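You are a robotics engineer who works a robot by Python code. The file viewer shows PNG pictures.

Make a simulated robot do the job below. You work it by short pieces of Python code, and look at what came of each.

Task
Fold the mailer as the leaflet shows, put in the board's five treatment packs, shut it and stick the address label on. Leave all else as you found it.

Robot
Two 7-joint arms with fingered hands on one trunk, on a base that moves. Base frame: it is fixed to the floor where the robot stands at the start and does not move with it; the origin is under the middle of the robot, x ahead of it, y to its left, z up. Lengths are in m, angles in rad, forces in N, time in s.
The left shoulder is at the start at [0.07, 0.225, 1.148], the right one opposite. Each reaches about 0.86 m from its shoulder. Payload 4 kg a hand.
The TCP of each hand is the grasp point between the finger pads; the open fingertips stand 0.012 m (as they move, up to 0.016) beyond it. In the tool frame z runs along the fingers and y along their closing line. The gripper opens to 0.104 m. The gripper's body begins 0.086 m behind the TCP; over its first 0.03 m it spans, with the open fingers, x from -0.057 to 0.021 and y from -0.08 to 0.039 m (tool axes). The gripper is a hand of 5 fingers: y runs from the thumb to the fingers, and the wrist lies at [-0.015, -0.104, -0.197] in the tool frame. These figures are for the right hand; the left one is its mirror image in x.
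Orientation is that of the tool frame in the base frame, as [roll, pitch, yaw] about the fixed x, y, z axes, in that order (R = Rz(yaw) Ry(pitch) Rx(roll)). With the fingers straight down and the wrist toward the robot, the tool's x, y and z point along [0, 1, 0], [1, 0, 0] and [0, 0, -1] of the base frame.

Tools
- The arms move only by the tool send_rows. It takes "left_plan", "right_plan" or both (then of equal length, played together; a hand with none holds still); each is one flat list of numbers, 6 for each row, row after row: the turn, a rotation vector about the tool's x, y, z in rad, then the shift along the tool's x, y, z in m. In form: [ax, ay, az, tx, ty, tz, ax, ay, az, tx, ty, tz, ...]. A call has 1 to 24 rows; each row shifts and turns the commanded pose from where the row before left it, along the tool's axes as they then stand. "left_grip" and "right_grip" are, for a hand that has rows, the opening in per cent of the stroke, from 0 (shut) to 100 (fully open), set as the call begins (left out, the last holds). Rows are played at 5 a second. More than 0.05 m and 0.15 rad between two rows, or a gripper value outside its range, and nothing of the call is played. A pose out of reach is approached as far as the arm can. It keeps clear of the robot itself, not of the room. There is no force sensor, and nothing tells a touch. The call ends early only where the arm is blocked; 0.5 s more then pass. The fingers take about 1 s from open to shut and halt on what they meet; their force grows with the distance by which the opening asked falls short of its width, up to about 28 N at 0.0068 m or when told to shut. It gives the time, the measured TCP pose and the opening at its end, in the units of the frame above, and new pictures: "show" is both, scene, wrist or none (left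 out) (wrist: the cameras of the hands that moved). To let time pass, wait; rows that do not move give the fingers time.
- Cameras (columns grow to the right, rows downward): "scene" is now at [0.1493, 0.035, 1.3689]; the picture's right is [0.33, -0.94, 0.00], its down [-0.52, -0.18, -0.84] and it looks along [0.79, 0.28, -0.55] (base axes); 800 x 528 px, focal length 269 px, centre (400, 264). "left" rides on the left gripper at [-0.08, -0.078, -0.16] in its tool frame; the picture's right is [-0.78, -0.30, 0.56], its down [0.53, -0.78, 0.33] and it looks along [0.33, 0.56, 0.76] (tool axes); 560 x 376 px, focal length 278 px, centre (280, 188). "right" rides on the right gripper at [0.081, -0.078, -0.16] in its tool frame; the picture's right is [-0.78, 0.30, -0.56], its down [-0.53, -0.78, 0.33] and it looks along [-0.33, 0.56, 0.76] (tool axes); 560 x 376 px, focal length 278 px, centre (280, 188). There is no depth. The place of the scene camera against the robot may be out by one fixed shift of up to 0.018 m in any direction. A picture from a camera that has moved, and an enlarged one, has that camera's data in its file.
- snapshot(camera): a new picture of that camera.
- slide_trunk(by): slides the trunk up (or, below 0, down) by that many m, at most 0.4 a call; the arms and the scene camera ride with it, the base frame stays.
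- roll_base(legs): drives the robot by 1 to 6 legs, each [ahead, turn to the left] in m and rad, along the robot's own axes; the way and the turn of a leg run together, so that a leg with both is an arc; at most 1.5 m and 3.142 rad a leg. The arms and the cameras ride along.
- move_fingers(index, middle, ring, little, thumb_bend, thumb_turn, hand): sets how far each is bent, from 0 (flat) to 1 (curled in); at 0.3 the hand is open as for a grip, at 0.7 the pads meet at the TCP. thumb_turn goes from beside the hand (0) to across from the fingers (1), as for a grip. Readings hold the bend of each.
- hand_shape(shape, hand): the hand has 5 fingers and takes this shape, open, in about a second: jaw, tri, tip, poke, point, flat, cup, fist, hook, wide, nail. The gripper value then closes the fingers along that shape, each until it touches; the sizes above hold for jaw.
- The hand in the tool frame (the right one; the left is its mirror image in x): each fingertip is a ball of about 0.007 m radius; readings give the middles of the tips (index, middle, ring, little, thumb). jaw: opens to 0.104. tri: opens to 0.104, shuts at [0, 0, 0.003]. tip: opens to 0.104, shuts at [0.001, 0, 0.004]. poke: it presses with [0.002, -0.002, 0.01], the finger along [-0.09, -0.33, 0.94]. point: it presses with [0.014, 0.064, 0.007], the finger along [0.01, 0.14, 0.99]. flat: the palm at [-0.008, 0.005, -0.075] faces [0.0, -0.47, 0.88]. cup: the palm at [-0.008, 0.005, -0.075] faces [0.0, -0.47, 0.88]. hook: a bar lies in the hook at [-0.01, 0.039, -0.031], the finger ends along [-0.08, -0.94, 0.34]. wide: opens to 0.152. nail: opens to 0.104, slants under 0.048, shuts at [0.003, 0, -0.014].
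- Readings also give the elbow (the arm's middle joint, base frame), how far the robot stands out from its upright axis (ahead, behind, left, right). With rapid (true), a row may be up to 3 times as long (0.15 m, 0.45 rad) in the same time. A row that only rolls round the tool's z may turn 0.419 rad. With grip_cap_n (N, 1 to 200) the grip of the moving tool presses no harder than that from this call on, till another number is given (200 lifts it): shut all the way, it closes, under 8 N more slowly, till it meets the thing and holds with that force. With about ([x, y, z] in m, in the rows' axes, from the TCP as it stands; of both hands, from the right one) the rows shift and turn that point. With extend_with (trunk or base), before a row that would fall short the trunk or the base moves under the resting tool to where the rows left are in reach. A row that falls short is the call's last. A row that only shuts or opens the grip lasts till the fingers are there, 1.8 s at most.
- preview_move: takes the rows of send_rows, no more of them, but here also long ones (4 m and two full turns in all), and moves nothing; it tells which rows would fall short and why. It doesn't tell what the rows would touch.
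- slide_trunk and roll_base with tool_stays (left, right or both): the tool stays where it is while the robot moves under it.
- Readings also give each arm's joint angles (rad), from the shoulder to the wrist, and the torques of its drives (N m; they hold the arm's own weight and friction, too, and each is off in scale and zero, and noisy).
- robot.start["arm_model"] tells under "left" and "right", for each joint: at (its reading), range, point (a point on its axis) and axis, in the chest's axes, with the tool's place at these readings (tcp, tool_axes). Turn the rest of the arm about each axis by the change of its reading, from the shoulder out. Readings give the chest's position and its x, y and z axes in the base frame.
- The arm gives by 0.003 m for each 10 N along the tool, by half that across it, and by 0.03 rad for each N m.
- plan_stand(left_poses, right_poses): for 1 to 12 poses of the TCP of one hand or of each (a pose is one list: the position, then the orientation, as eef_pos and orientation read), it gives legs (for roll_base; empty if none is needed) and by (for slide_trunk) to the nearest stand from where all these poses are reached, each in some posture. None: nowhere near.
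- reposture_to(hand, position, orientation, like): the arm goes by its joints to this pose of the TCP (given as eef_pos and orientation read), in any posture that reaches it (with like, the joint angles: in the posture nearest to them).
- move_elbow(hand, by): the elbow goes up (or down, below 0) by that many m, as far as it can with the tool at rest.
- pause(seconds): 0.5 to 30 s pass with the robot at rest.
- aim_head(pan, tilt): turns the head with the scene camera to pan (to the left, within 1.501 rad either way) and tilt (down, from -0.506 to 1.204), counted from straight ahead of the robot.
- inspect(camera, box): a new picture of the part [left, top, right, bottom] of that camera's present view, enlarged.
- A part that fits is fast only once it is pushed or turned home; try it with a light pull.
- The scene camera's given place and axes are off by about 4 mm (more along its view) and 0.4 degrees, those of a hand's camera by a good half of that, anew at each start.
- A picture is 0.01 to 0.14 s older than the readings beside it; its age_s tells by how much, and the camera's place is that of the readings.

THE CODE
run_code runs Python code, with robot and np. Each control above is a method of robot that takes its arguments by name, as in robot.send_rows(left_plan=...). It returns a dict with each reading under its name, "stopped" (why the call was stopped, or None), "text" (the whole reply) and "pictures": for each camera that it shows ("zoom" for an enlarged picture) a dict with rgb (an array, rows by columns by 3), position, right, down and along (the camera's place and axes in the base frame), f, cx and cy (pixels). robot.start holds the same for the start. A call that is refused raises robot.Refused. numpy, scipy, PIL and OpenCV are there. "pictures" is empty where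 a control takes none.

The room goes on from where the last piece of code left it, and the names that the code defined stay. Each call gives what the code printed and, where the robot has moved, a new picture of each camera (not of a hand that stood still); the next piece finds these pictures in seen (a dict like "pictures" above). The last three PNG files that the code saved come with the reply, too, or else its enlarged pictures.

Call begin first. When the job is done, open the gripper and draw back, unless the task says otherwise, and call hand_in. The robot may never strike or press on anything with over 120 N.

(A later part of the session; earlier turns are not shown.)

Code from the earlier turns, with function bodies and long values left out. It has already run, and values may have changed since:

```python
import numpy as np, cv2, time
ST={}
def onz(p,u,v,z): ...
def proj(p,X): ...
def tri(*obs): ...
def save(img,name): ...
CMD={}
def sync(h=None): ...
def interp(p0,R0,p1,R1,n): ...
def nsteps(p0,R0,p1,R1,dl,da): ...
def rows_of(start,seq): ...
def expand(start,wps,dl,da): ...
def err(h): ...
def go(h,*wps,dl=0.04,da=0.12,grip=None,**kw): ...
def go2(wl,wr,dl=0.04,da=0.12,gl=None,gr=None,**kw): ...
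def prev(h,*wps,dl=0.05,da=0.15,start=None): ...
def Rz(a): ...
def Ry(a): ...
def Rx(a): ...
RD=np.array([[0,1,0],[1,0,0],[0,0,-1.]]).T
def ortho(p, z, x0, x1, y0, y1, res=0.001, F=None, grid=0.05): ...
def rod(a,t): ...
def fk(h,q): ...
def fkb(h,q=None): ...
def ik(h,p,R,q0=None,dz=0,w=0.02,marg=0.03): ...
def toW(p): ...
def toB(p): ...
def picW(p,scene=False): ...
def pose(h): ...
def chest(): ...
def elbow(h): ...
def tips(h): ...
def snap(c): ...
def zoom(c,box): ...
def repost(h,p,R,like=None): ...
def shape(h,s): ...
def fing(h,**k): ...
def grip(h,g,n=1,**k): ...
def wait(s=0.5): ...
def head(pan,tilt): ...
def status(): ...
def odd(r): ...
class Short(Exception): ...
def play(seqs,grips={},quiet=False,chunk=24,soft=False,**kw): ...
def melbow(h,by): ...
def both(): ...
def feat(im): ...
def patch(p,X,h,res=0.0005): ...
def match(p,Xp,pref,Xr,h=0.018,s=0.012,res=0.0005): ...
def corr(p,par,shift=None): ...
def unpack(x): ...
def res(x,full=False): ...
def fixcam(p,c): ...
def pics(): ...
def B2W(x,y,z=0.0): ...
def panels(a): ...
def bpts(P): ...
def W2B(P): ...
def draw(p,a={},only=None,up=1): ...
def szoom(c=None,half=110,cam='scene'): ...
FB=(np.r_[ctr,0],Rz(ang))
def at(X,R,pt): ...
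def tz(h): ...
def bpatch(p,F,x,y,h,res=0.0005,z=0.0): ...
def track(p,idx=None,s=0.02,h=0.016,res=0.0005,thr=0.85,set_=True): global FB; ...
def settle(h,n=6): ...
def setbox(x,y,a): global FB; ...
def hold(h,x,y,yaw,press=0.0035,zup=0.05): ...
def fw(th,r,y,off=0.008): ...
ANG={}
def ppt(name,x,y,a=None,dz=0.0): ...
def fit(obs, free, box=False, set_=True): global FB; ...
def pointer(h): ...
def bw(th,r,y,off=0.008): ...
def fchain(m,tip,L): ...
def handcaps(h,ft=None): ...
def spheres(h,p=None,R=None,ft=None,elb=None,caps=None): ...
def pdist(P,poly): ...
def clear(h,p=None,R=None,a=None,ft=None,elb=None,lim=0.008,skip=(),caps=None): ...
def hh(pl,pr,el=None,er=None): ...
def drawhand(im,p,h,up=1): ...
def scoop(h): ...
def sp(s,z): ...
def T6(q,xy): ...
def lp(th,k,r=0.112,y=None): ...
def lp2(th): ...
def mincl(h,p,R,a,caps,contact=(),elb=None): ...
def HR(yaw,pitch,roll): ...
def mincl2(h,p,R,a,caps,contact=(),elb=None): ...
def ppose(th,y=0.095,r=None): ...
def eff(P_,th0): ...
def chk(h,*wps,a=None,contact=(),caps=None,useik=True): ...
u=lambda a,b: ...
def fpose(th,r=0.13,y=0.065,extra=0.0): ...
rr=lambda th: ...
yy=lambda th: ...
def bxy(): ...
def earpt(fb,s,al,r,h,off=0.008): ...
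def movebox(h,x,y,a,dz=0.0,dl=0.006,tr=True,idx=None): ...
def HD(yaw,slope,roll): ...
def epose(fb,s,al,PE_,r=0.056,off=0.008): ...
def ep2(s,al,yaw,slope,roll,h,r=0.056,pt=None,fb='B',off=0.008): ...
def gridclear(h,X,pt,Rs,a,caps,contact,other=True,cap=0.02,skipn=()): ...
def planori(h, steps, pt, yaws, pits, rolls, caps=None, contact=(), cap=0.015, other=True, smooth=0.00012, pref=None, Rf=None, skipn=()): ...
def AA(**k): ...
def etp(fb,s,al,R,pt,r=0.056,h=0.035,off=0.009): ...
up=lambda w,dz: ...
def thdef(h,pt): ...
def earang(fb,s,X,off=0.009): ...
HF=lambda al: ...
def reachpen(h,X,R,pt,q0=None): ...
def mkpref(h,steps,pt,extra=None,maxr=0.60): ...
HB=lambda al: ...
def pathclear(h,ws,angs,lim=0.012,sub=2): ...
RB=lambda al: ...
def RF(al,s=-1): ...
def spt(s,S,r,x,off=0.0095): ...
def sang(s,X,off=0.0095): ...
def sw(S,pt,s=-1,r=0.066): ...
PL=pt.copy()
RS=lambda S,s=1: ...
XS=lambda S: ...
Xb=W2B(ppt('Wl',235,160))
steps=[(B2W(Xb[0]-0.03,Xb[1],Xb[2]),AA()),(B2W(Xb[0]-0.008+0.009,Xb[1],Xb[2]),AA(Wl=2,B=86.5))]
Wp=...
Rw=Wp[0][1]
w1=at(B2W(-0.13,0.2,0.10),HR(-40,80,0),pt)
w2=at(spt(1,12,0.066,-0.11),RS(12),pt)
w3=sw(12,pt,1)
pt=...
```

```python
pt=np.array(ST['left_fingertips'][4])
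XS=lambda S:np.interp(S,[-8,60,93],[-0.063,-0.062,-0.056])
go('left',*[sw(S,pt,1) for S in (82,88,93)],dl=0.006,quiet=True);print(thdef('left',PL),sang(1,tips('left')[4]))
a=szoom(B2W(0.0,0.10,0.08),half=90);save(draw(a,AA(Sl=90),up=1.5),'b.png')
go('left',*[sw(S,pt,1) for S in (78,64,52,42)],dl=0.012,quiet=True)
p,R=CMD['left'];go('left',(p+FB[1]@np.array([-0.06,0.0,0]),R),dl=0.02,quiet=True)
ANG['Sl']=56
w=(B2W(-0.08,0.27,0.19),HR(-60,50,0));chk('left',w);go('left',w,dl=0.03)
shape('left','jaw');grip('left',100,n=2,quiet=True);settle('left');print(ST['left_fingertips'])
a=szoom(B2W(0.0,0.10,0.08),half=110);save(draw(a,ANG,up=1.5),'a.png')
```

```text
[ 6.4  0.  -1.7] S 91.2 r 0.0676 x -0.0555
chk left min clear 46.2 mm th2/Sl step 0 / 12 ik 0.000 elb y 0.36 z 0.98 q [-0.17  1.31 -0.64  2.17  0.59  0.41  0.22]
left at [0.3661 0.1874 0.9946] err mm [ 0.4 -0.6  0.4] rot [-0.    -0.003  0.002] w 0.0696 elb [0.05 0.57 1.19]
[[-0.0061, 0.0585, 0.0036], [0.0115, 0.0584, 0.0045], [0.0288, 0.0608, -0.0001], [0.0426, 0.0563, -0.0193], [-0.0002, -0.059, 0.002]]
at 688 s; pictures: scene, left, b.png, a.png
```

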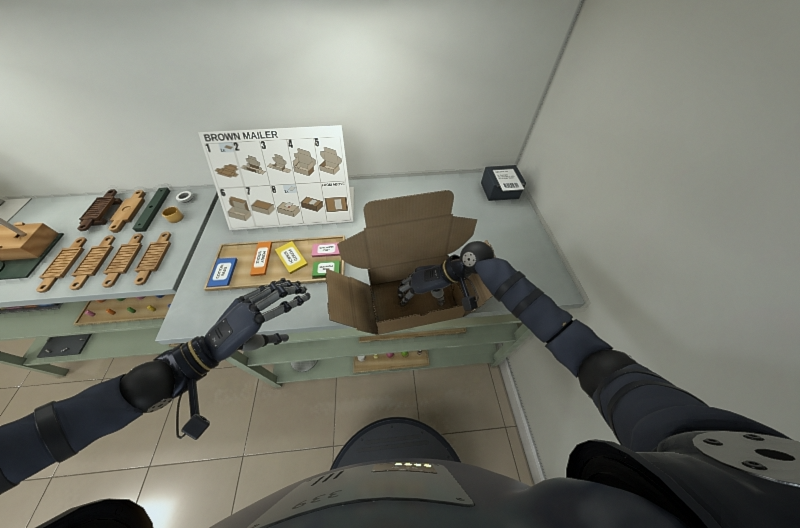

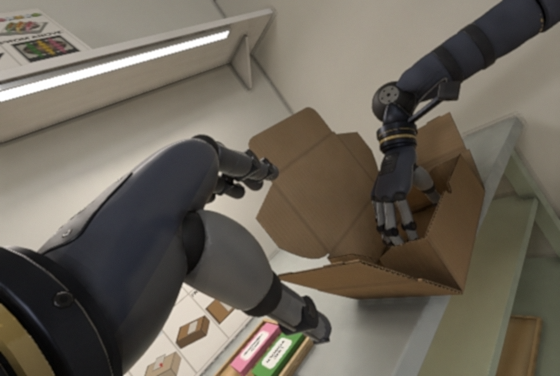

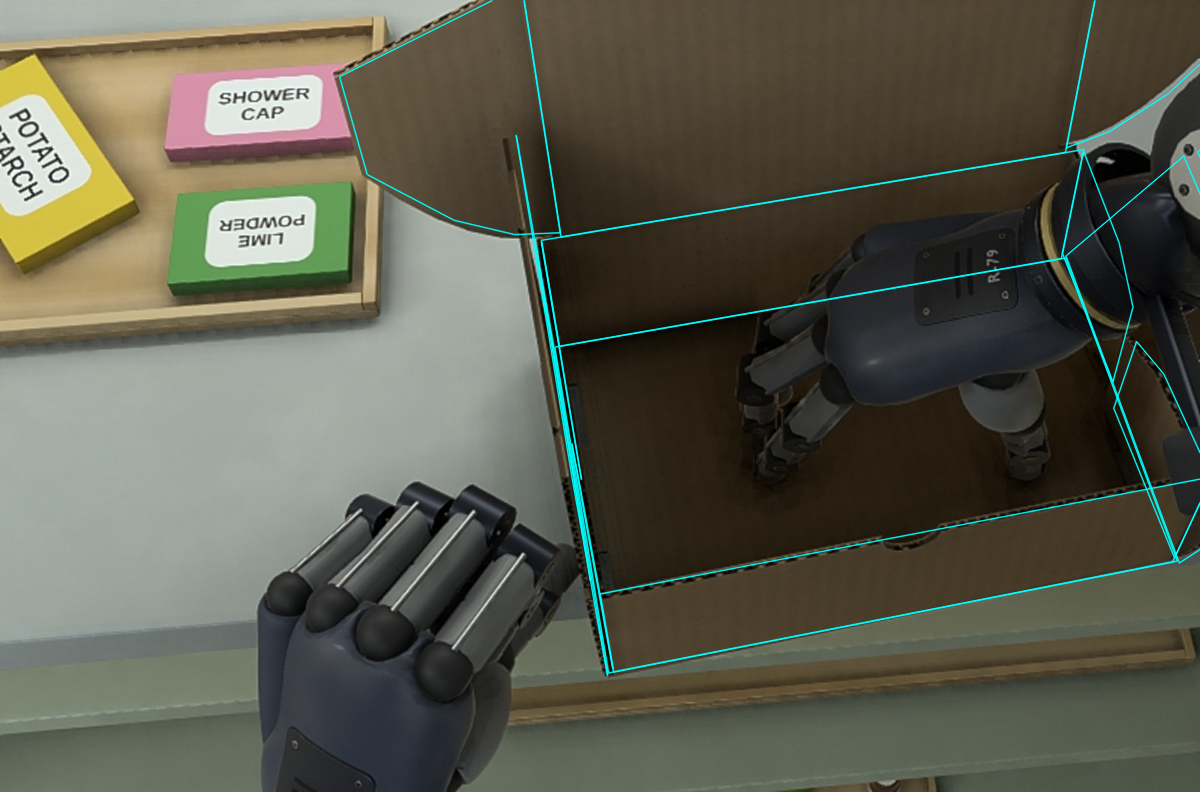

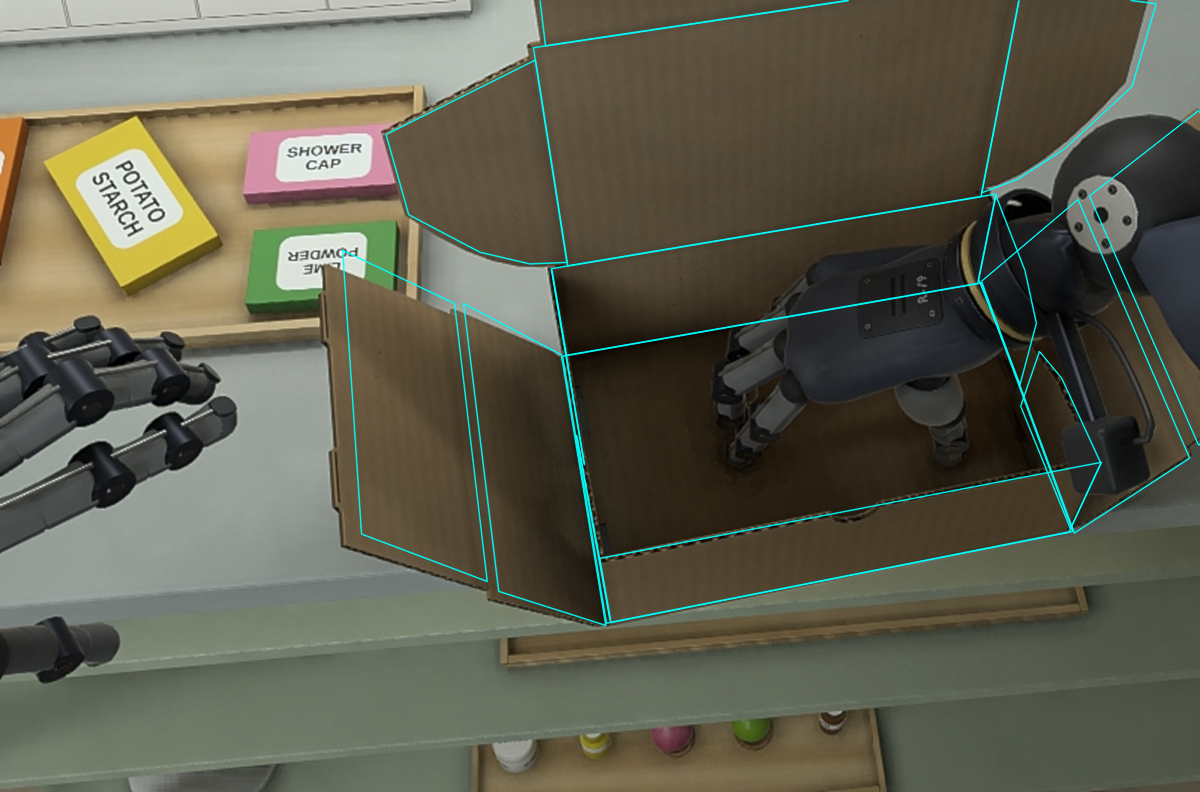

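```python
ANG['Sl']=52.5
p,R=CMD['right'];go('right',(p+[0,0,0.022],R),dl=0.008,quiet=True)
grip('right',64,n=3,quiet=True);settle('right')
Rh=FB[1]@Rz(72)@RD;w=(B2W(-0.008,-0.042,0.0105),Rh)
print(clear('right',*w,lim=0.02,skip=('base','table')))
for I in (70,90,110,130,150): print(I,clear('right',*w,a=AA(Sl=90,Il=I),lim=0.03,skip=('base','table','EFr','EBr','F','B','Sr','L')))
hold('right',-0.008,-0.042,72,press=0.0105,zup=0.014)
fing('left',index=1,middle=1,ring=1,little=1,thumb_bend=0.15);settle('left');pt=np.array(ST['left_fingertips'][4]);print(pt)
src='''
def ipt(s,S,I,rf,x,off=0.0095):
    a=np.radians([S,S+I/2,S+I]);y=0.1165+0.0765*np.cos(a[0])+0.007*np.cos(a[1])+rf*np.cos(a[2])+off*np.sin(a[2])
    z=0.0765*np.sin(a[0])+0.007*np.sin(a[1])+rf*np.sin(a[2])-off*np.cos(a[2])
    return B2W(x,s*y,z)
'''
exec(src);open('h13.py','a').write(src)
SI=[(44,0),(52,0),(65,3),(78,8),(88,18),(90,35),(90,55),(90,75),(90,92),(90,108)]
steps=[(ipt(1,S,I,0.052,-0.02),AA(Sl=max(S,52.5),Il=I)) for S,I in SI]
INFL.update(Il=0,Sl=0,Wl=0.006)
Wp=planori('left',steps,pt,range(-100,-59,10),range(20,101,10),range(-15,16,15),contact=('Il',),pref=mkpref('left',steps,pt,lambda i,q:0.00005*abs(q[0]+85),maxr=0.6),smooth=0.00005,cap=0.015)
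```

```text
{'then/EFr': 15, 'th1/EFr': 10, 'th2/EFr': 13}
70 {}
90 {}
110 {'idx1/Il': 26, 'idx2/Il': 27, 'mid1/Il': 25, 'mid2/Il': 26}
130 {}
150 {}
right at [ 0.4702 -0.1106  0.8149] err mm [-0.4  4.   9.8] rot [ 0.    -0.012 -0.   ] w 0.0653 elb [ 0.19 -0.36  1.03]
tips [ 0.8  1.3  3.5 16.2  0.2]
[ 0.0018 -0.0706 -0.0029]
[-90.  80.   0.] 15.0  [ 0.47  0.72 -1.07  1.24  0.05  1.36  0.82] [0.18 0.45 1.06]
[-90.  80.   0.] 15.0  [ 0.48  0.72 -1.07  1.3   0.05  1.3   0.82] [0.19 0.46 1.06]
[-90.  80.   0.] 15.0  [ 0.49  0.71 -1.07  1.38  0.05  1.2   0.83] [0.19 0.45 1.06]
[-90.  70.   0.] 15.0  [ 0.58  0.73 -1.14  1.54 -0.03  0.91  0.9 ] [0.21 0.46 1.07]
[-90.  60.   0.] 15.0  [ 0.72  0.7  -1.26  1.62 -0.13  0.66  1.01] [0.24 0.45 1.09]
[-90.  50.   0.] 15.0  [ 0.89  0.66 -1.43  1.66 -0.21  0.46  1.15] [0.27 0.44 1.12]
[-90.  50.   0.] 15.0  [ 0.87  0.61 -1.43  1.62 -0.21  0.46  1.13] [0.28 0.42 1.11]
[-90.  50.   0.] 15.0  [ 0.84  0.56 -1.43  1.56 -0.22  0.47  1.11] [0.28 0.41 1.1 ]
[-90.  50.   0.] 15.0  [ 0.82  0.53 -1.42  1.51 -0.22  0.49  1.08] [0.27 0.4  1.09]
[-90.  50.   0.] 15.0  [ 0.79  0.51 -1.41  1.46 -0.22  0.51  1.05] [0.27 0.39 1.08]
at 697 s; pictures: scene, right, left
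```

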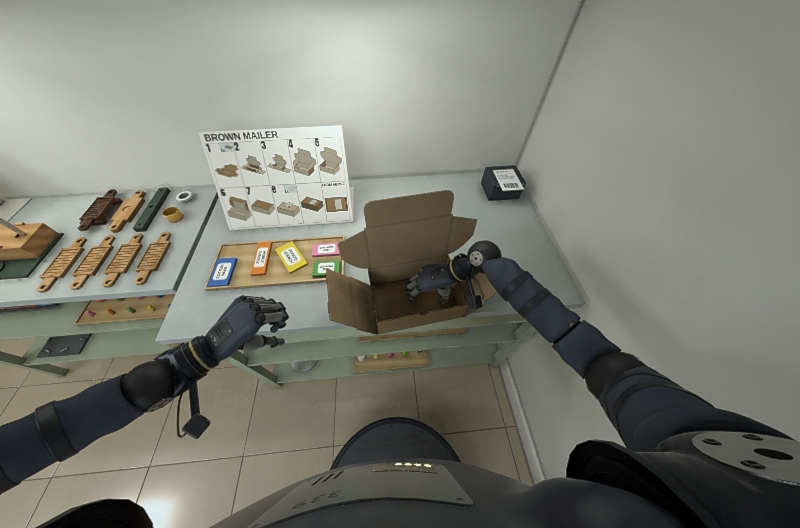

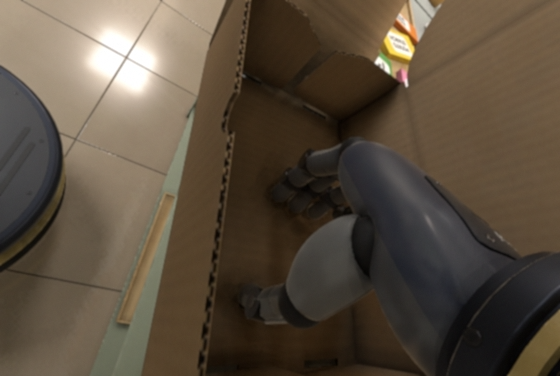

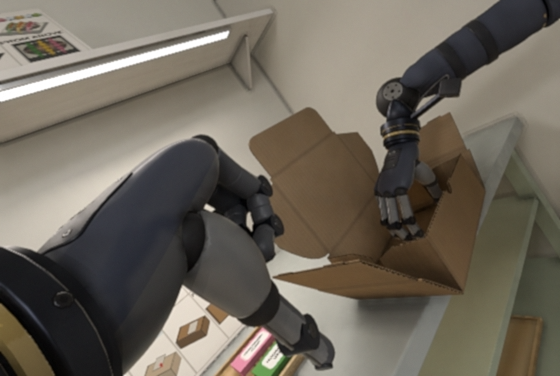

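```python
settle('left');print(ST['left_bend'],ST['left_fingertips'])
Rq=HR(-85,60,0);pq=np.array([0.36,0.33,1.02])
chk('left',(pq,Rq));go('left',(pq,Rq),quiet=True)
q,e1,e2,pts=ik('left',pq,Rq,[0.0,0.6,-0.4,1.8,2.2,-0.9,-1.7]);print(np.round(q,2),e1,pts[3])
pq2=np.array([0.40,0.30,0.95]);q2,e1,e2,pts=ik('left',pq2,Rq,[0.0,0.6,-0.4,1.8,2.2,-0.9,-1.7]);print(np.round(q2,2),e1,pts[3])
print(ST['left_joint angles'])
```

```text
[1.0, 1.0, 1.0, 1.0, 0.17, 0.99] [[-0.0055, -0.0047, -0.0583], [0.01, -0.007, -0.0568], [0.0252, -0.0084, -0.0631], [0.0357, -0.0096, -0.0669], [0.0018, -0.0706, -0.0029]]
chk left min clear 107.5 mm th2/Il step 0 / 13 ik 0.000 elb y 0.57 z 1.20 q [ 0.09  1.37 -0.71  1.57  0.06  1.36  0.91]
[-0.24  0.89  0.14  1.57  2.61 -1.49 -1.71] 1.5862501594608132e-05 [0.0287 0.5083 1.0811]
[ 0.    0.79 -0.13  1.33  2.53 -1.5  -1.84] 1.633216945324579e-05 [0.0779 0.4824 1.0512]
[0.112, 1.375, -0.738, 1.566, 0.077, 1.358, 0.901]
at 701 s; pictures: scene, left
```

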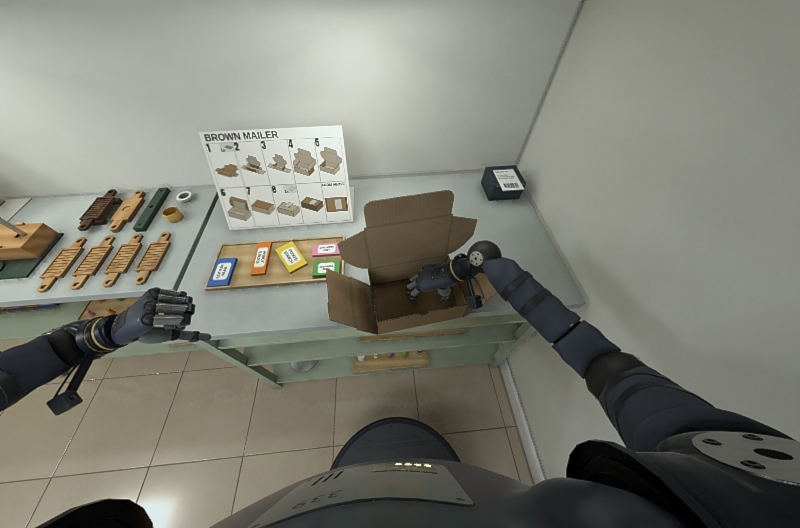

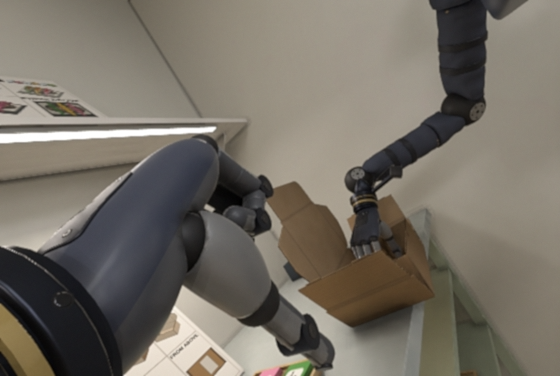

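```python
def jchk(h,q1):
    q0=np.array(ST[h+'_joint angles']);caps=handcaps(h);worst=(9,'');zs=[]
    for t in np.linspace(0,1,21):
        p,R,pts,_=fkb(h,q0+(np.array(q1)-q0)*t);m=mincl2(h,p,R,ANG,caps,(),pts[3]);zs.append(p)
        if m[0]<worst[0]: worst=m
    zs=np.array(zs);print('joint path clear',worst,'tcp range',zs.min(0),zs.max(0));return worst[0]
if jchk('left',q)>0.04:
    repost('left',pq,Rq,like=q);print(ST['left_joint angles'])
pt=np.array(ST['left_fingertips'][4])
PIT=[80,80,80,72,65,58,52,48,44,38]
Wp=[at(ipt(1,S,I,0.052,-0.02),HR(-88,pc,0),pt) for (S,I),pc in zip(SI,PIT)]
pathclear('left',Wp,[s[1] for s in steps],lim=0.014,sub=1)
pre=at(ipt(1,44,0,0.052,-0.02)+FB[1]@np.array([0,0.04,0.0]),HR(-88,80,0),pt)
chk('left',pre,Wp[0])
```

```text
joint path clear (np.float64(0.04536051327869129), 'th2/table') tcp range [0.36   0.33   0.8735] [0.5653 0.4923 1.0321]
left at [0.3603 0.3306 1.0198] err mm [ 0.3  0.6 -0.2] rot [ 0.    -0.002  0.002] elbow [0.03   0.4948 1.0638]
[-0.218, 0.826, 0.194, 1.566, 2.541, -1.518, -1.655]
0 0  {} 
1 0  {'th1/Il': 14, 'th2/Il': 3} 
2 0  {'th2/Il': 1} 
3 0  {'th2/Il': 1} 
4 0  {'th2/Il': 2} 
5 0  {'th2/Il': 2} 
6 0  {'th2/Il': 1} 
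7 0  {'th2/Il': 2} 
8 0  {'th2/Il': 1} 
9 0  {'th1/Il': 13, 'th2/Il': 1} (36, 'mid1', 'palm')
chk left min clear 21.4 mm th2/Il step 19 / 20 ik 0.000 elb y 0.35 z 0.98 q [ 0.13  0.33 -0.17  1.26  2.43 -1.49 -1.86]
at 705 s; pictures: scene
```

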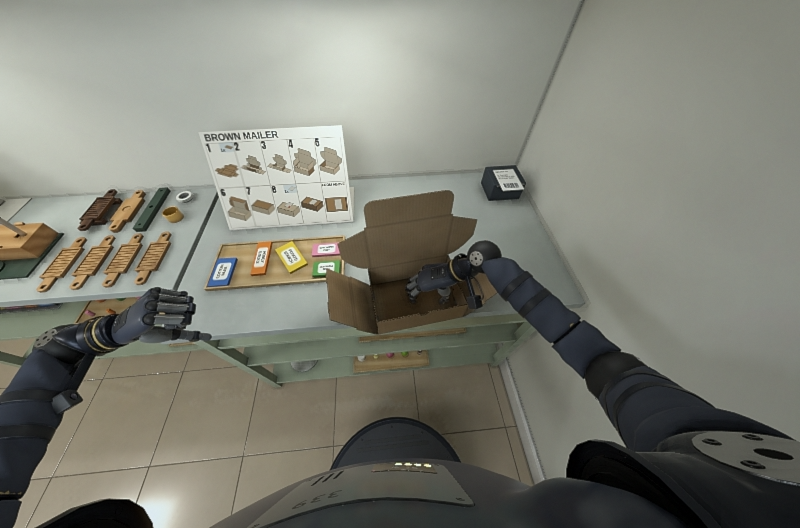

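```python
go('left',pre,dl=0.03,quiet=True);go('left',Wp[0],dl=0.015,quiet=True)
go('left',*Wp[1:4],dl=0.008,da=0.06);print(thdef('left',pt))
a=szoom(B2W(0.0,0.10,0.08),half=90);save(draw(a,AA(Sl=78,Il=8),up=1.5),'b.png')
go('left',*Wp[4:6],dl=0.008,da=0.06);print(thdef('left',pt))
a=szoom(B2W(0.0,0.10,0.08),half=90);save(draw(a,AA(Sl=90,Il=35),up=1.5),'a.png')
```

```text
left at [0.4407 0.0479 1.004 ] err mm [0.5 0.9 0.6] rot [0. 0. 0.] w 0.0682 elb [0.13 0.35 0.98]
[6.1 5.7 1.1]
left at [ 0.4487 -0.0206  0.9943] err mm [0.5 1.4 0.5] rot [ 0.004 -0.007  0.004] w 0.069 elb [0.16 0.35 0.99]
[3.8 2.6 0. ]
at 714 s; pictures: scene, left, b.png, a.png
```

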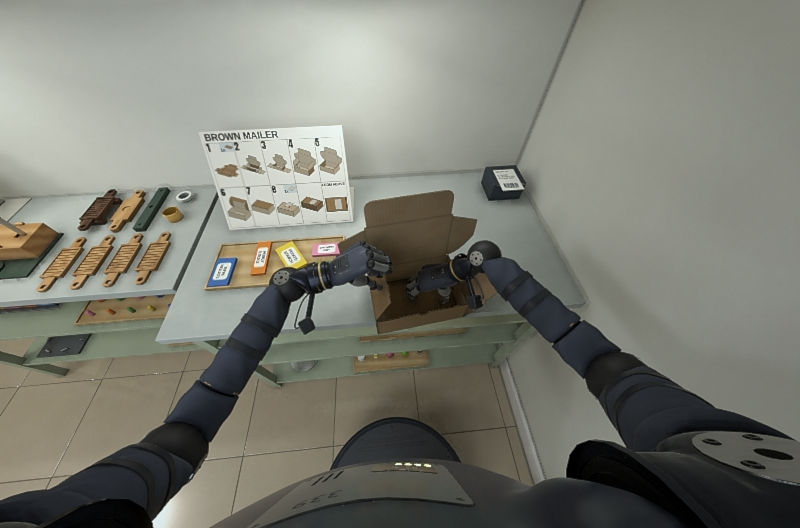

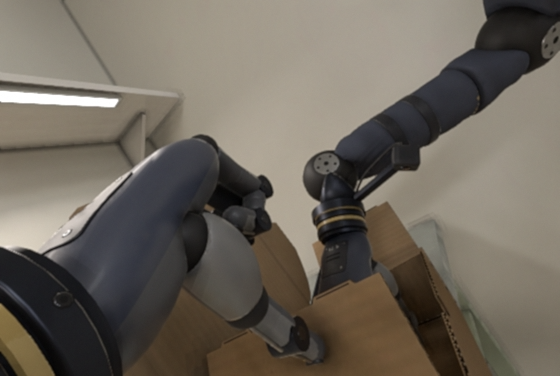

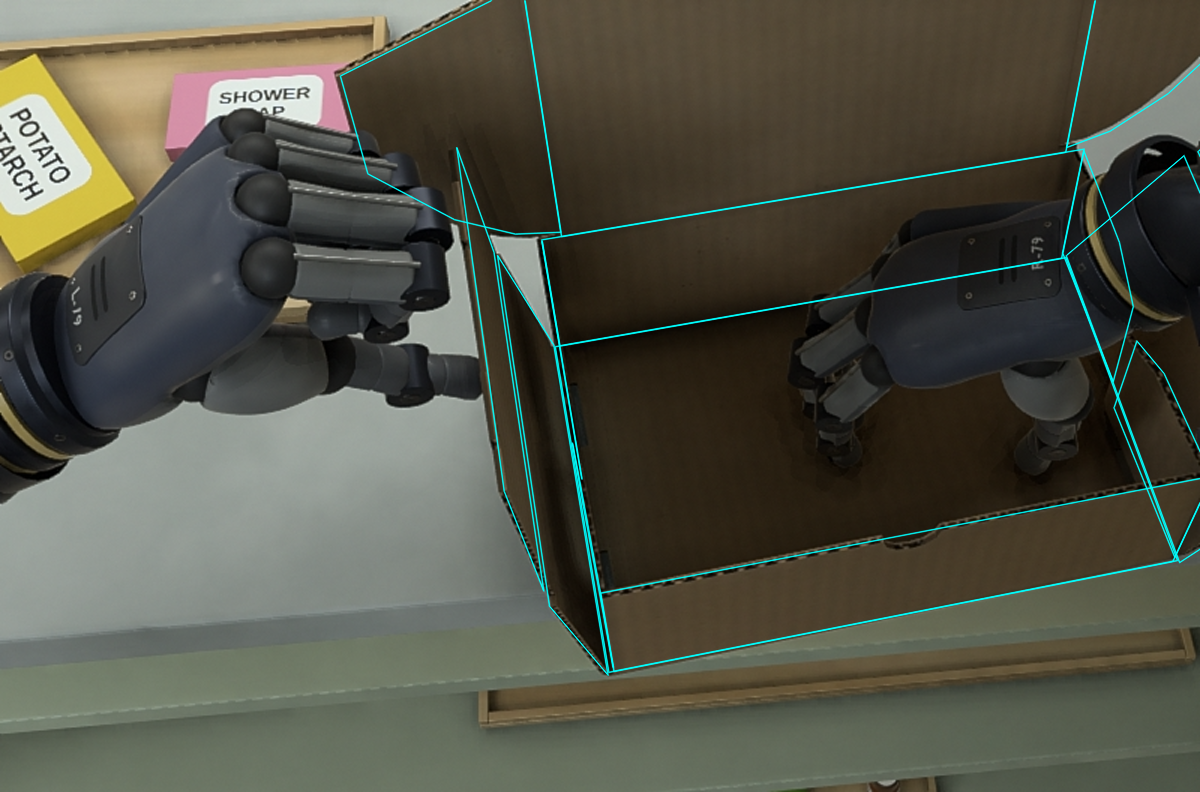

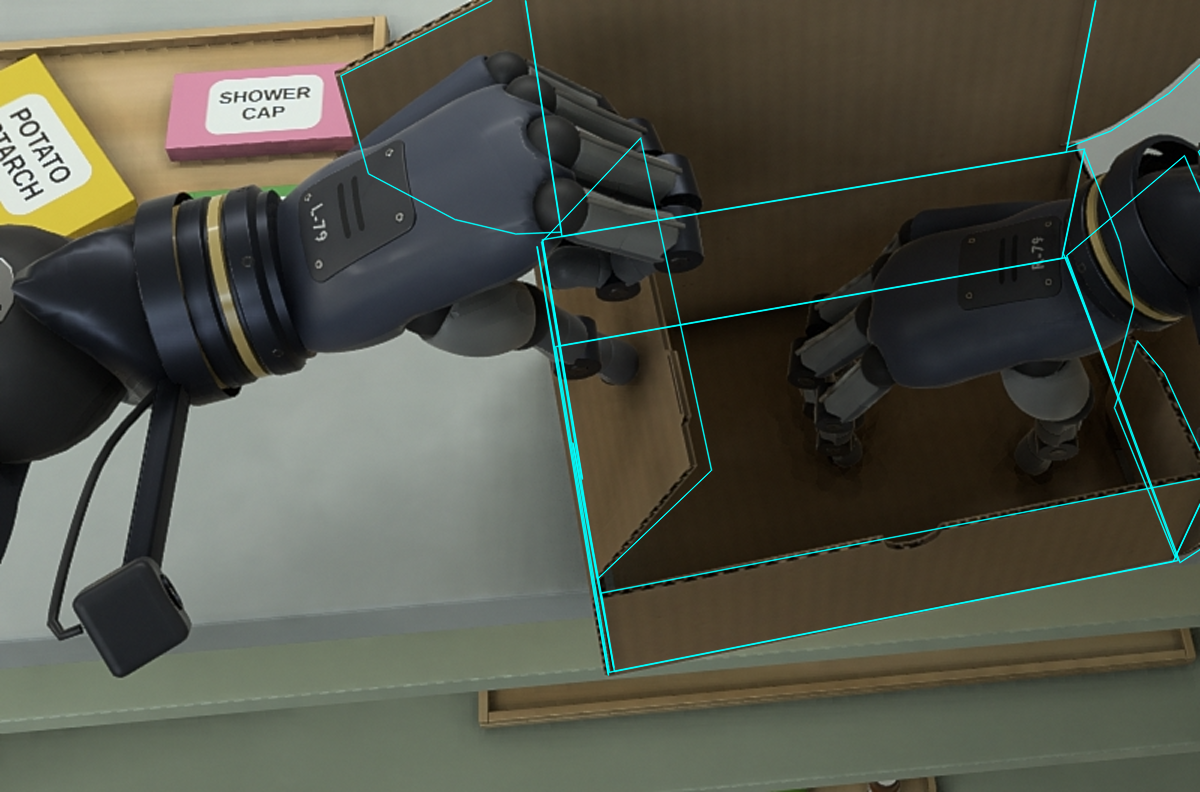

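```python
for k in (6,7,8):
    pt=np.array(ST['left_fingertips'][4]);S,I=SI[k]
    go('left',at(ipt(1,S,I,0.052,-0.02),HR(-88,PIT[k],0),pt),dl=0.007,da=0.06,quiet=True);print(pt,err('left')[0])
a=szoom(B2W(0.0,0.10,0.08),half=90);save(draw(a,AA(Sl=90,Il=92),up=1.5),'a.png')
b=snap('right');save(draw(b,AA(Sl=90,Il=92),up=2),'b.png')
```

```text
[ 0.0056 -0.068  -0.0029] [-0.0002  0.0012 -0.0001]
[ 0.008  -0.0657 -0.0028] [-0.0007 -0.0006  0.0016]
[ 0.0072 -0.0667 -0.0021] [-0.0008  0.0008  0.0008]
at 717 s; pictures: scene, left, a.png, b.png
```

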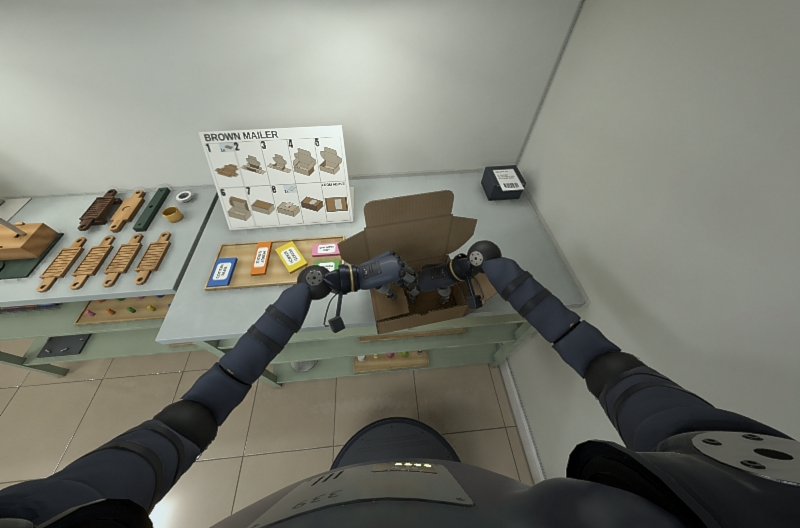

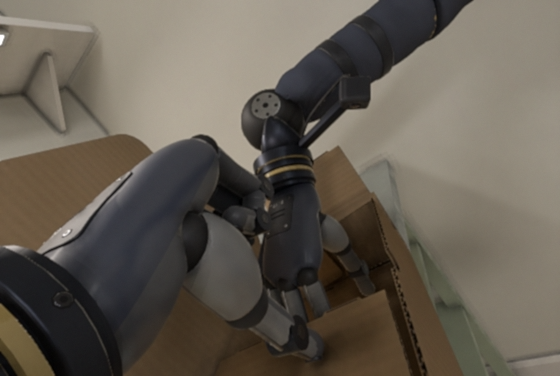

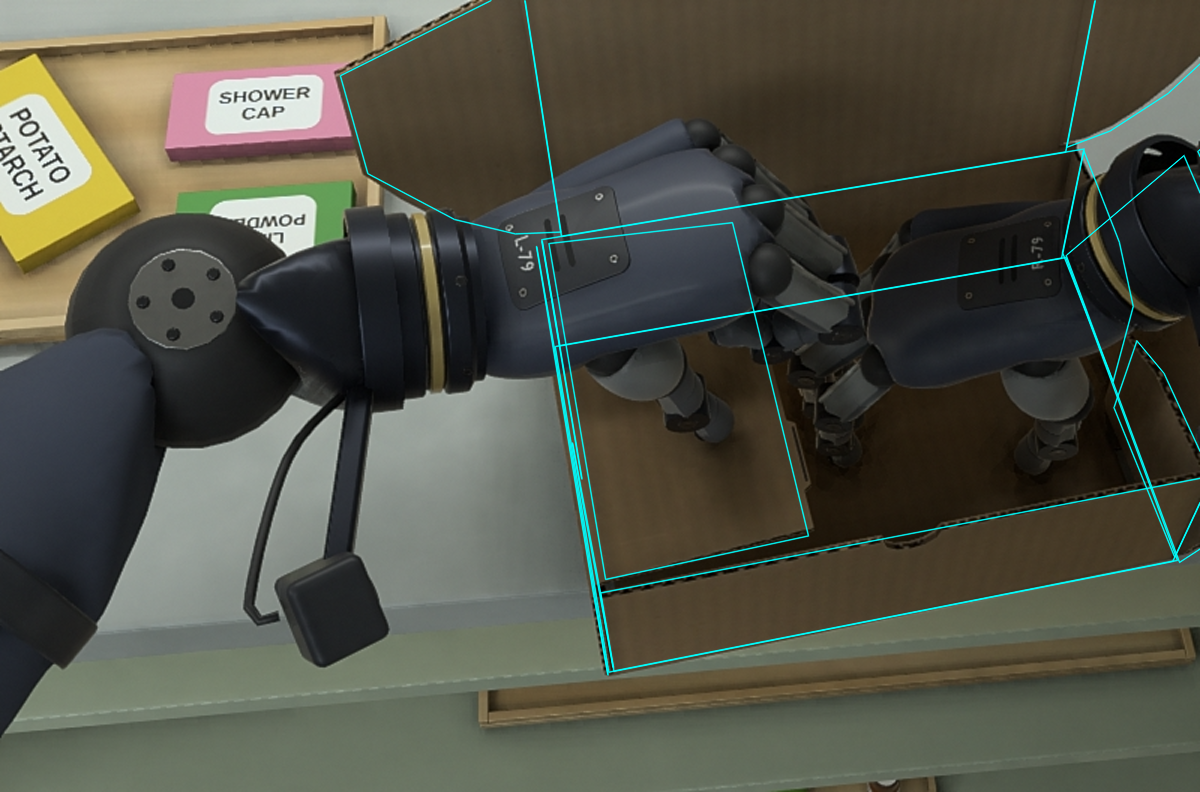

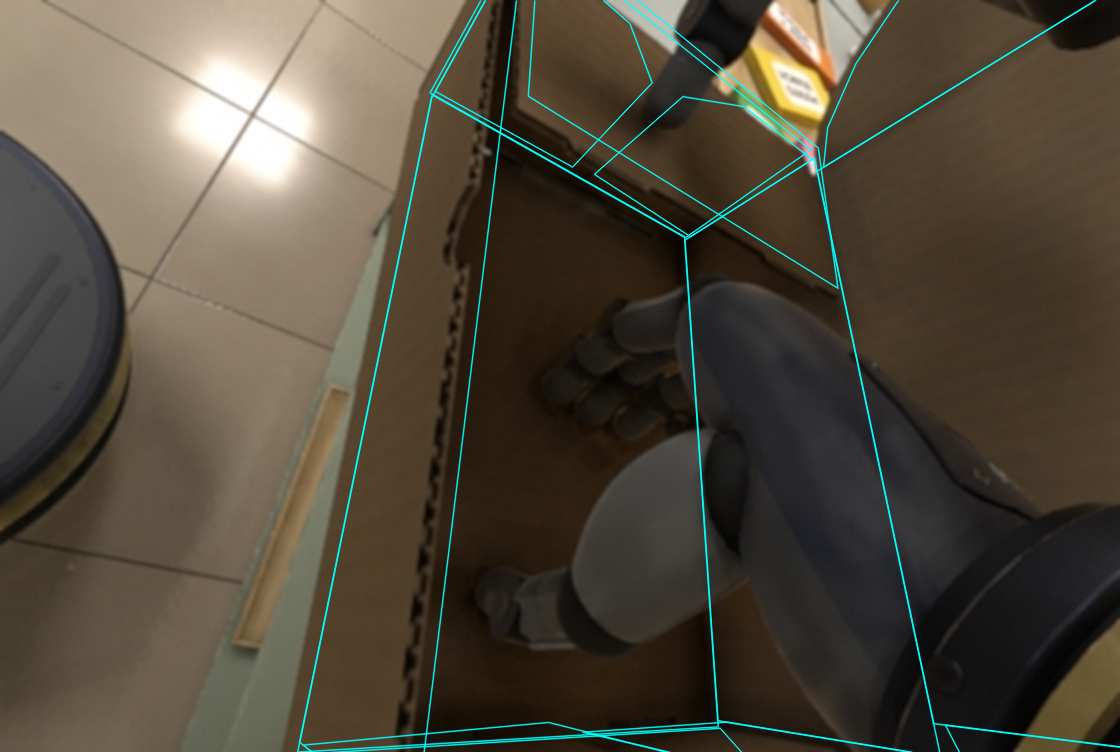

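```python
pt=np.array(ST['left_fingertips'][4])
ws=[at(ipt(1,90,I,0.052,-0.02),HR(-88,42,0),pt) for I in (102,110,117)]
print(hh(ws[-1],pose('right')),clear('left',*ws[-1],a=AA(Sl=90,Il=114),lim=0.012))
go('left',*ws,dl=0.006,da=0.06);print(ST['left_fingertips'][4])
a=szoom(B2W(0.0,0.10,0.08),half=90);save(draw(a,AA(Sl=90,Il=112),up=1.5),'b.png')
back=[(90,92,44),(90,70,48),(82,62,52),(70,56,58),(58,52,62),(48,50,65)]
go('left',*[at(ipt(1,S,I,0.052,-0.02),HR(-88,pc,0),pt) for S,I,pc in back],dl=0.012,quiet=True)
p,R=CMD['left'];go('left',(p+FB[1]@np.array([0,0.05,0.03]),R),quiet=True)
a=szoom(B2W(0.0,0.10,0.08),half=90);save(draw(a,AA(Sl=54,Il=58),up=1.5),'a.png')
```

```text
(38, 'mid1', 'palm') {'th1/Il': 5, 'th2/Il': -1}
left at [ 0.4494 -0.0638  0.912 ] err mm [ 0.3  1.6 -0.5] rot [0.002 0.    0.   ] w 0.0681 elb [0.19 0.33 0.99]
[0.0052, -0.0663, -0.0023]
at 725 s; pictures: scene, left, b.png, a.png
```

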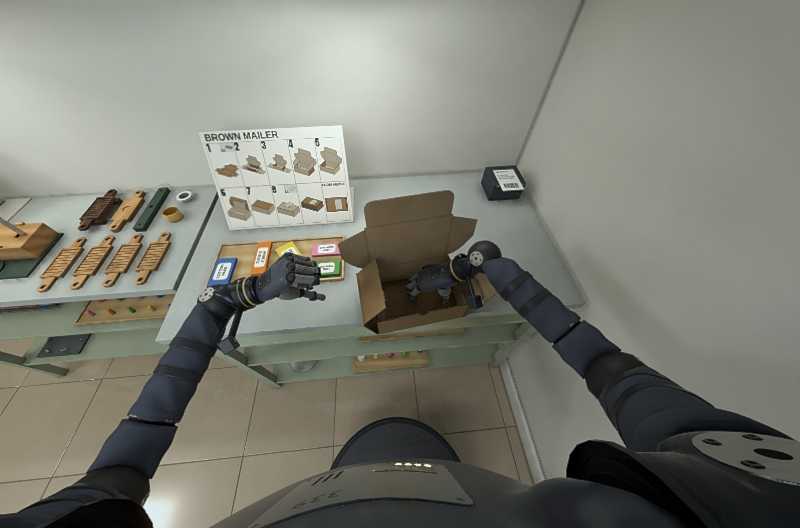

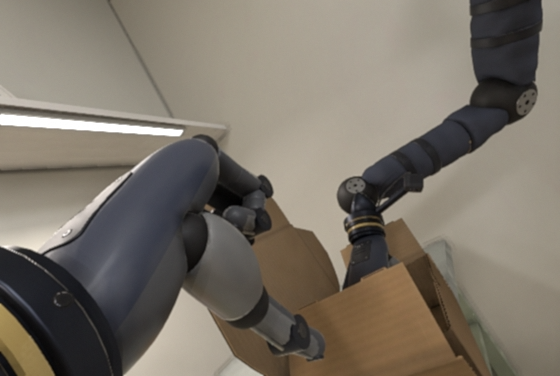

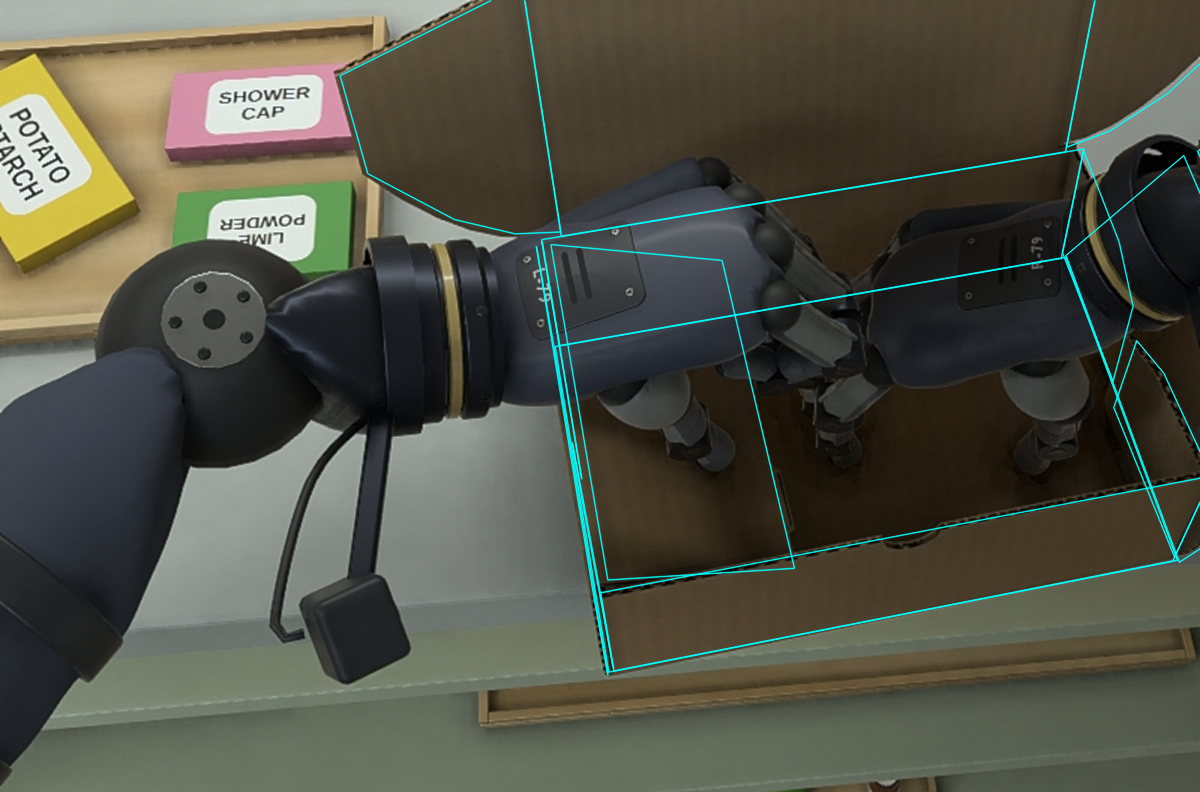

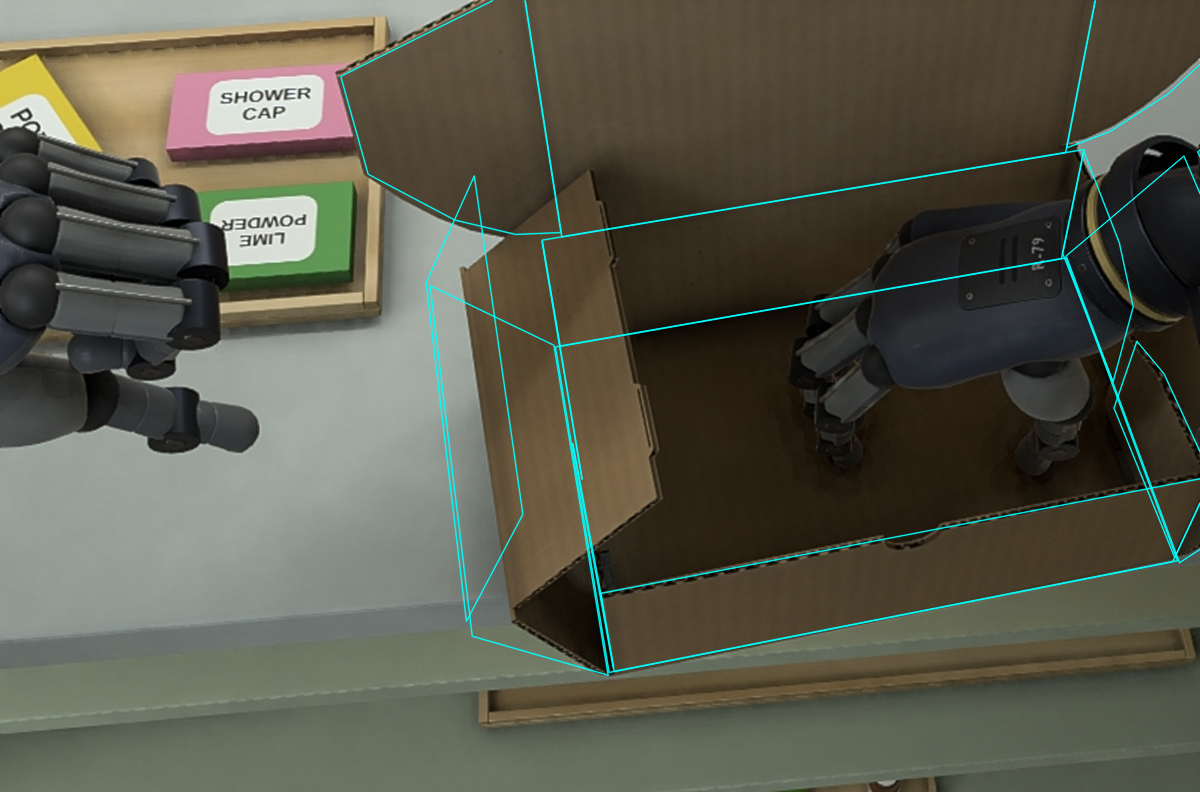

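```python
ANG['Sl']=66;ANG['Il']=70
fit([(a,'Il',70,274,*u(591,171)),(a,'Il',-70,274,*u(660,499)),(a,'Sl',76,193,*u(464,270)),(a,'Sl',-76,193,*u(516,622))],['Sl','Il'])
z=szoom(ppt('Sl',-76,193),half=30);save(draw(z,ANG,up=1.5),'b.png')
p,R=CMD['left'];go('left',(p+FB[1]@np.array([0,0.03,0.02]),HR(-88,55,0)),quiet=True)
shape('left','jaw');grip('left',90,n=2,quiet=True);settle('left');print(ST['left_fingertips'],ST['left_gripper_width'])
```

```text
{'Sl': 67.5, 'Il': 68.9} box [ 0.4741 -0.0719] 6.13 res mm [0.8 1.5 1.4 1.7]
[[-0.0062, 0.0489, 0.005], [0.0115, 0.0532, 0.0039], [0.0269, 0.0553, 0.0], [0.0433, 0.0537, -0.0169], [0.0002, -0.0549, 0.0029]] 0.0948
at 728 s; pictures: scene, left, b.png
```

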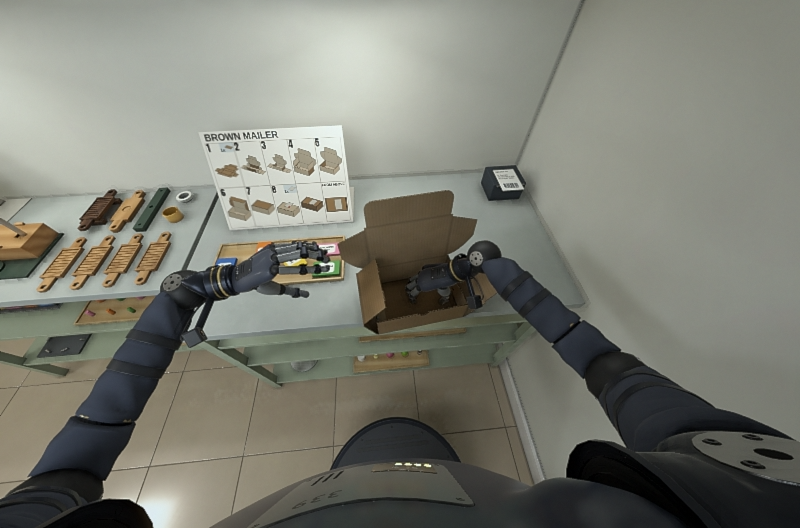

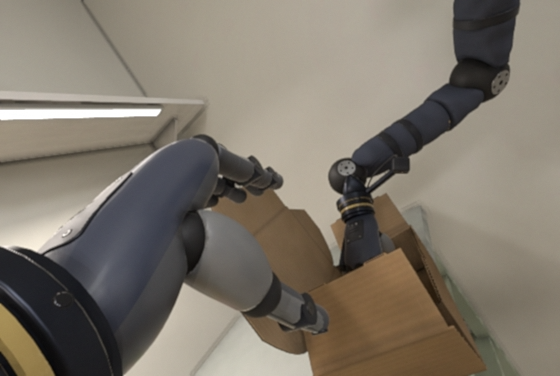

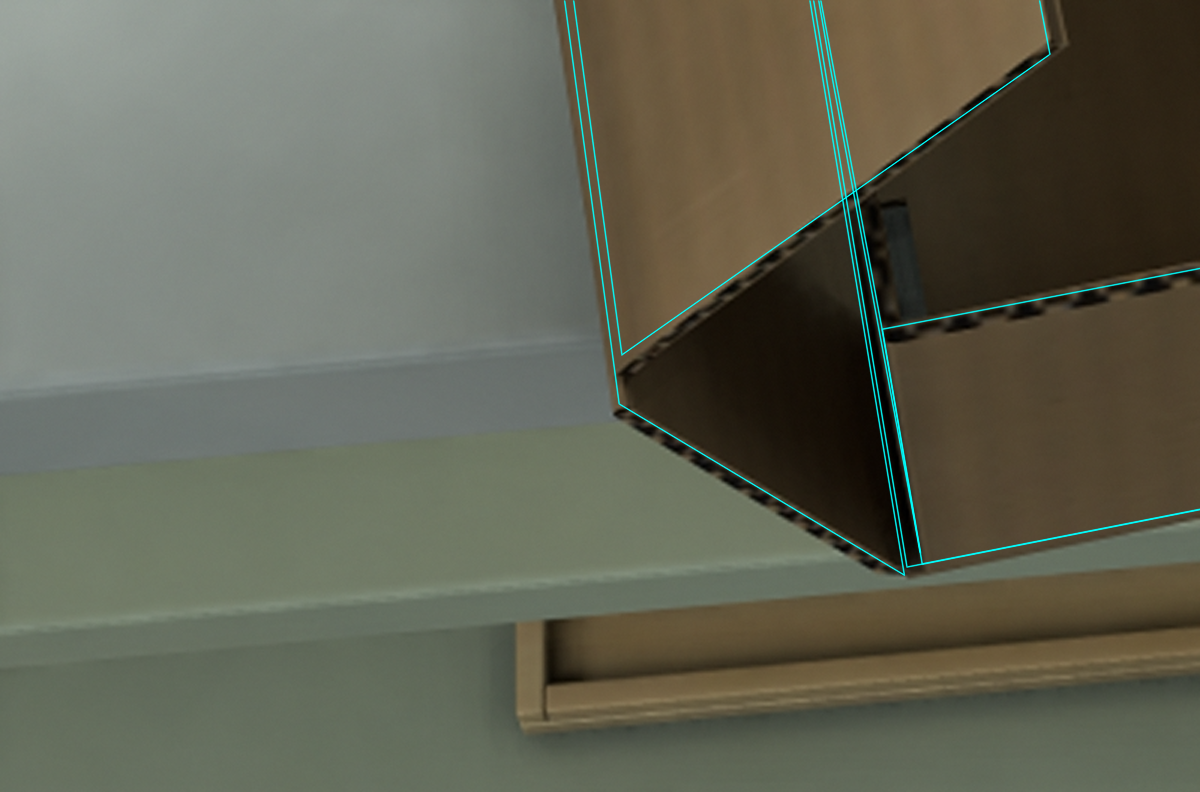

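```python
src='''
JO=np.array([[0.006,0.059,0.003],[-0.011,0.059,0.004],[-0.028,0.06,0],[-0.043,0.057,-0.019],[0,-0.06,0.002]])
JS=np.array([[0.006,0.007,0.004],[-0.011,0.007,0.004],[-0.027,0.008,0],[-0.042,0.01,-0.012],[0,-0.008,0.003]])
def jawft(h,g):
    t=g/100;f=JS+(JO-JS)*t;f[:,2]+=0.003*4*t*(1-t)*0.7
    return f*([-1,1,1] if h=='left' else [1,1,1])
def pinch(s,S,I,rf=0.048,rt=0.042,x=-0.012,maxp=55,yawoff=0):
    Pf=W2B(ipt(s,S,I,rf,x));Pt=W2B(spt(s,S,rt,x));d=Pf-Pt;L=np.linalg.norm(d)
    pc=min(np.degrees(np.arctan2(d[2],-s*d[1])),maxp);R=HR(-s*90+yawoff,pc,0)
    g=np.clip((L-0.015)/0.104*100,0,100)
    return at(B2W(*Pf),R,[0,L/2,0.005]),g,pc
'''
exec(src);open('h13.py','a').write(src)
SQ=[(60,62),(67,69),(79,73),(90,80),(90,95),(90,110),(90,125),(90,140),(90,152),(90,163),(90,172),(90,180)]
q=None
for S,I in SQ:
    w,g,pc=pinch(1,S,I);q,e1,e2,pts=ik('left',*w,q)
    cp=handcaps('left',jawft('left',g))
    A_,ra,_=spheres('left',*w,caps=cp);B_,rb,_=spheres('right');d=(np.linalg.norm(A_[:,None]-B_[None],axis=2)-ra[:,None]-rb).min()
    print(S,I,'g %.0f pitch %.0f'%(g,pc),'hh %.0f'%(d*1000),np.round(q,1),clear('left',*w,a=AA(Sl=max(S,67),Il=max(I,69)),caps=cp,lim=0.006,elb=pts[3]))
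```

```text
60 62 g 71 pitch 55 hh 130 [ 0.2  0.4 -0.4  1.3  2.1 -1.2 -1.8] {}
67 69 g 69 pitch 55 hh 110 [ 0.2  0.4 -0.4  1.3  2.1 -1.2 -1.8] {'idx3/Il': 2, 'mid3/Il': 2, 'rng3/Il': 6}
79 73 g 68 pitch 55 hh 83 [ 0.2  0.3 -0.4  1.3  2.1 -1.2 -1.8] {'idx3/Il': 2, 'mid3/Il': 2, 'rng3/Il': 6}
90 80 g 66 pitch 44 hh 57 [ 0.3  0.4 -0.5  1.4  1.9 -1.  -1.6] {'th2/EFl': 4, 'th2/Sl': 2, 'idx3/Il': 2, 'mid3/Il': 1, 'rng3/Il': 5}
90 95 g 61 pitch 36 hh 49 [ 0.3  0.4 -0.6  1.5  1.7 -1.  -1.4] {'th2/EFl': 4, 'th2/Sl': 2, 'idx3/Il': 2, 'mid3/Il': 1, 'rng3/Il': 5}
90 110 g 54 pitch 27 hh 43 [ 0.4  0.4 -0.7  1.5  1.5 -0.9 -1.2] {'th2/EFl': 4, 'th2/Sl': 2, 'idx3/Il': 2, 'mid3/Il': 1, 'rng3/Il': 5}
90 125 g 47 pitch 17 hh 38 [ 0.5  0.4 -0.8  1.6  1.4 -1.  -1. ] {'th2/EFl': 3, 'th2/Sl': 2, 'idx3/Il': 2, 'mid3/Il': 1, 'rng3/Il': 5}
90 140 g 38 pitch 8 hh 37 [ 0.5  0.4 -0.8  1.6  1.2 -1.1 -0.8] {'th2/EFl': 3, 'th2/Sl': 2, 'idx3/Il': 2, 'mid3/Il': 2, 'rng3/Il': 5}
90 152 g 31 pitch -1 hh 36 [ 0.6  0.4 -0.9  1.6  1.1 -1.2 -0.7] {'th2/EFl': 3, 'th2/Sl': 2, 'idx3/Il': 2, 'mid3/Il': 2, 'rng3/Il': 4}
90 163 g 24 pitch -9 hh 35 [ 0.6  0.3 -1.   1.6  1.  -1.3 -0.6] {'th2/EFl': 3, 'th2/Sl': 2, 'idx3/Il': 2, 'mid3/Il': 2, 'rng3/Il': 4}
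90 172 g 18 pitch -17 hh 34 [ 0.7  0.3 -1.   1.5  0.9 -1.4 -0.5] {'th2/EFl': 3, 'th1/Sl': 6, 'th2/Sl': 2, 'idx3/Il': 2, 'mid3/Il': 2, 'rng3/Il': 5}
90 180 g 13 pitch -26 hh 33 [ 0.7  0.2 -1.1  1.5  0.8 -1.5 -0.5] {'th2/EFl': 3, 'th1/Sl': 1, 'th2/Sl': 1, 'idx3/Il': 2, 'mid3/Il': 2, 'rng3/Il': 5}
at 728 s; pictures: none, as the robot has not moved
```

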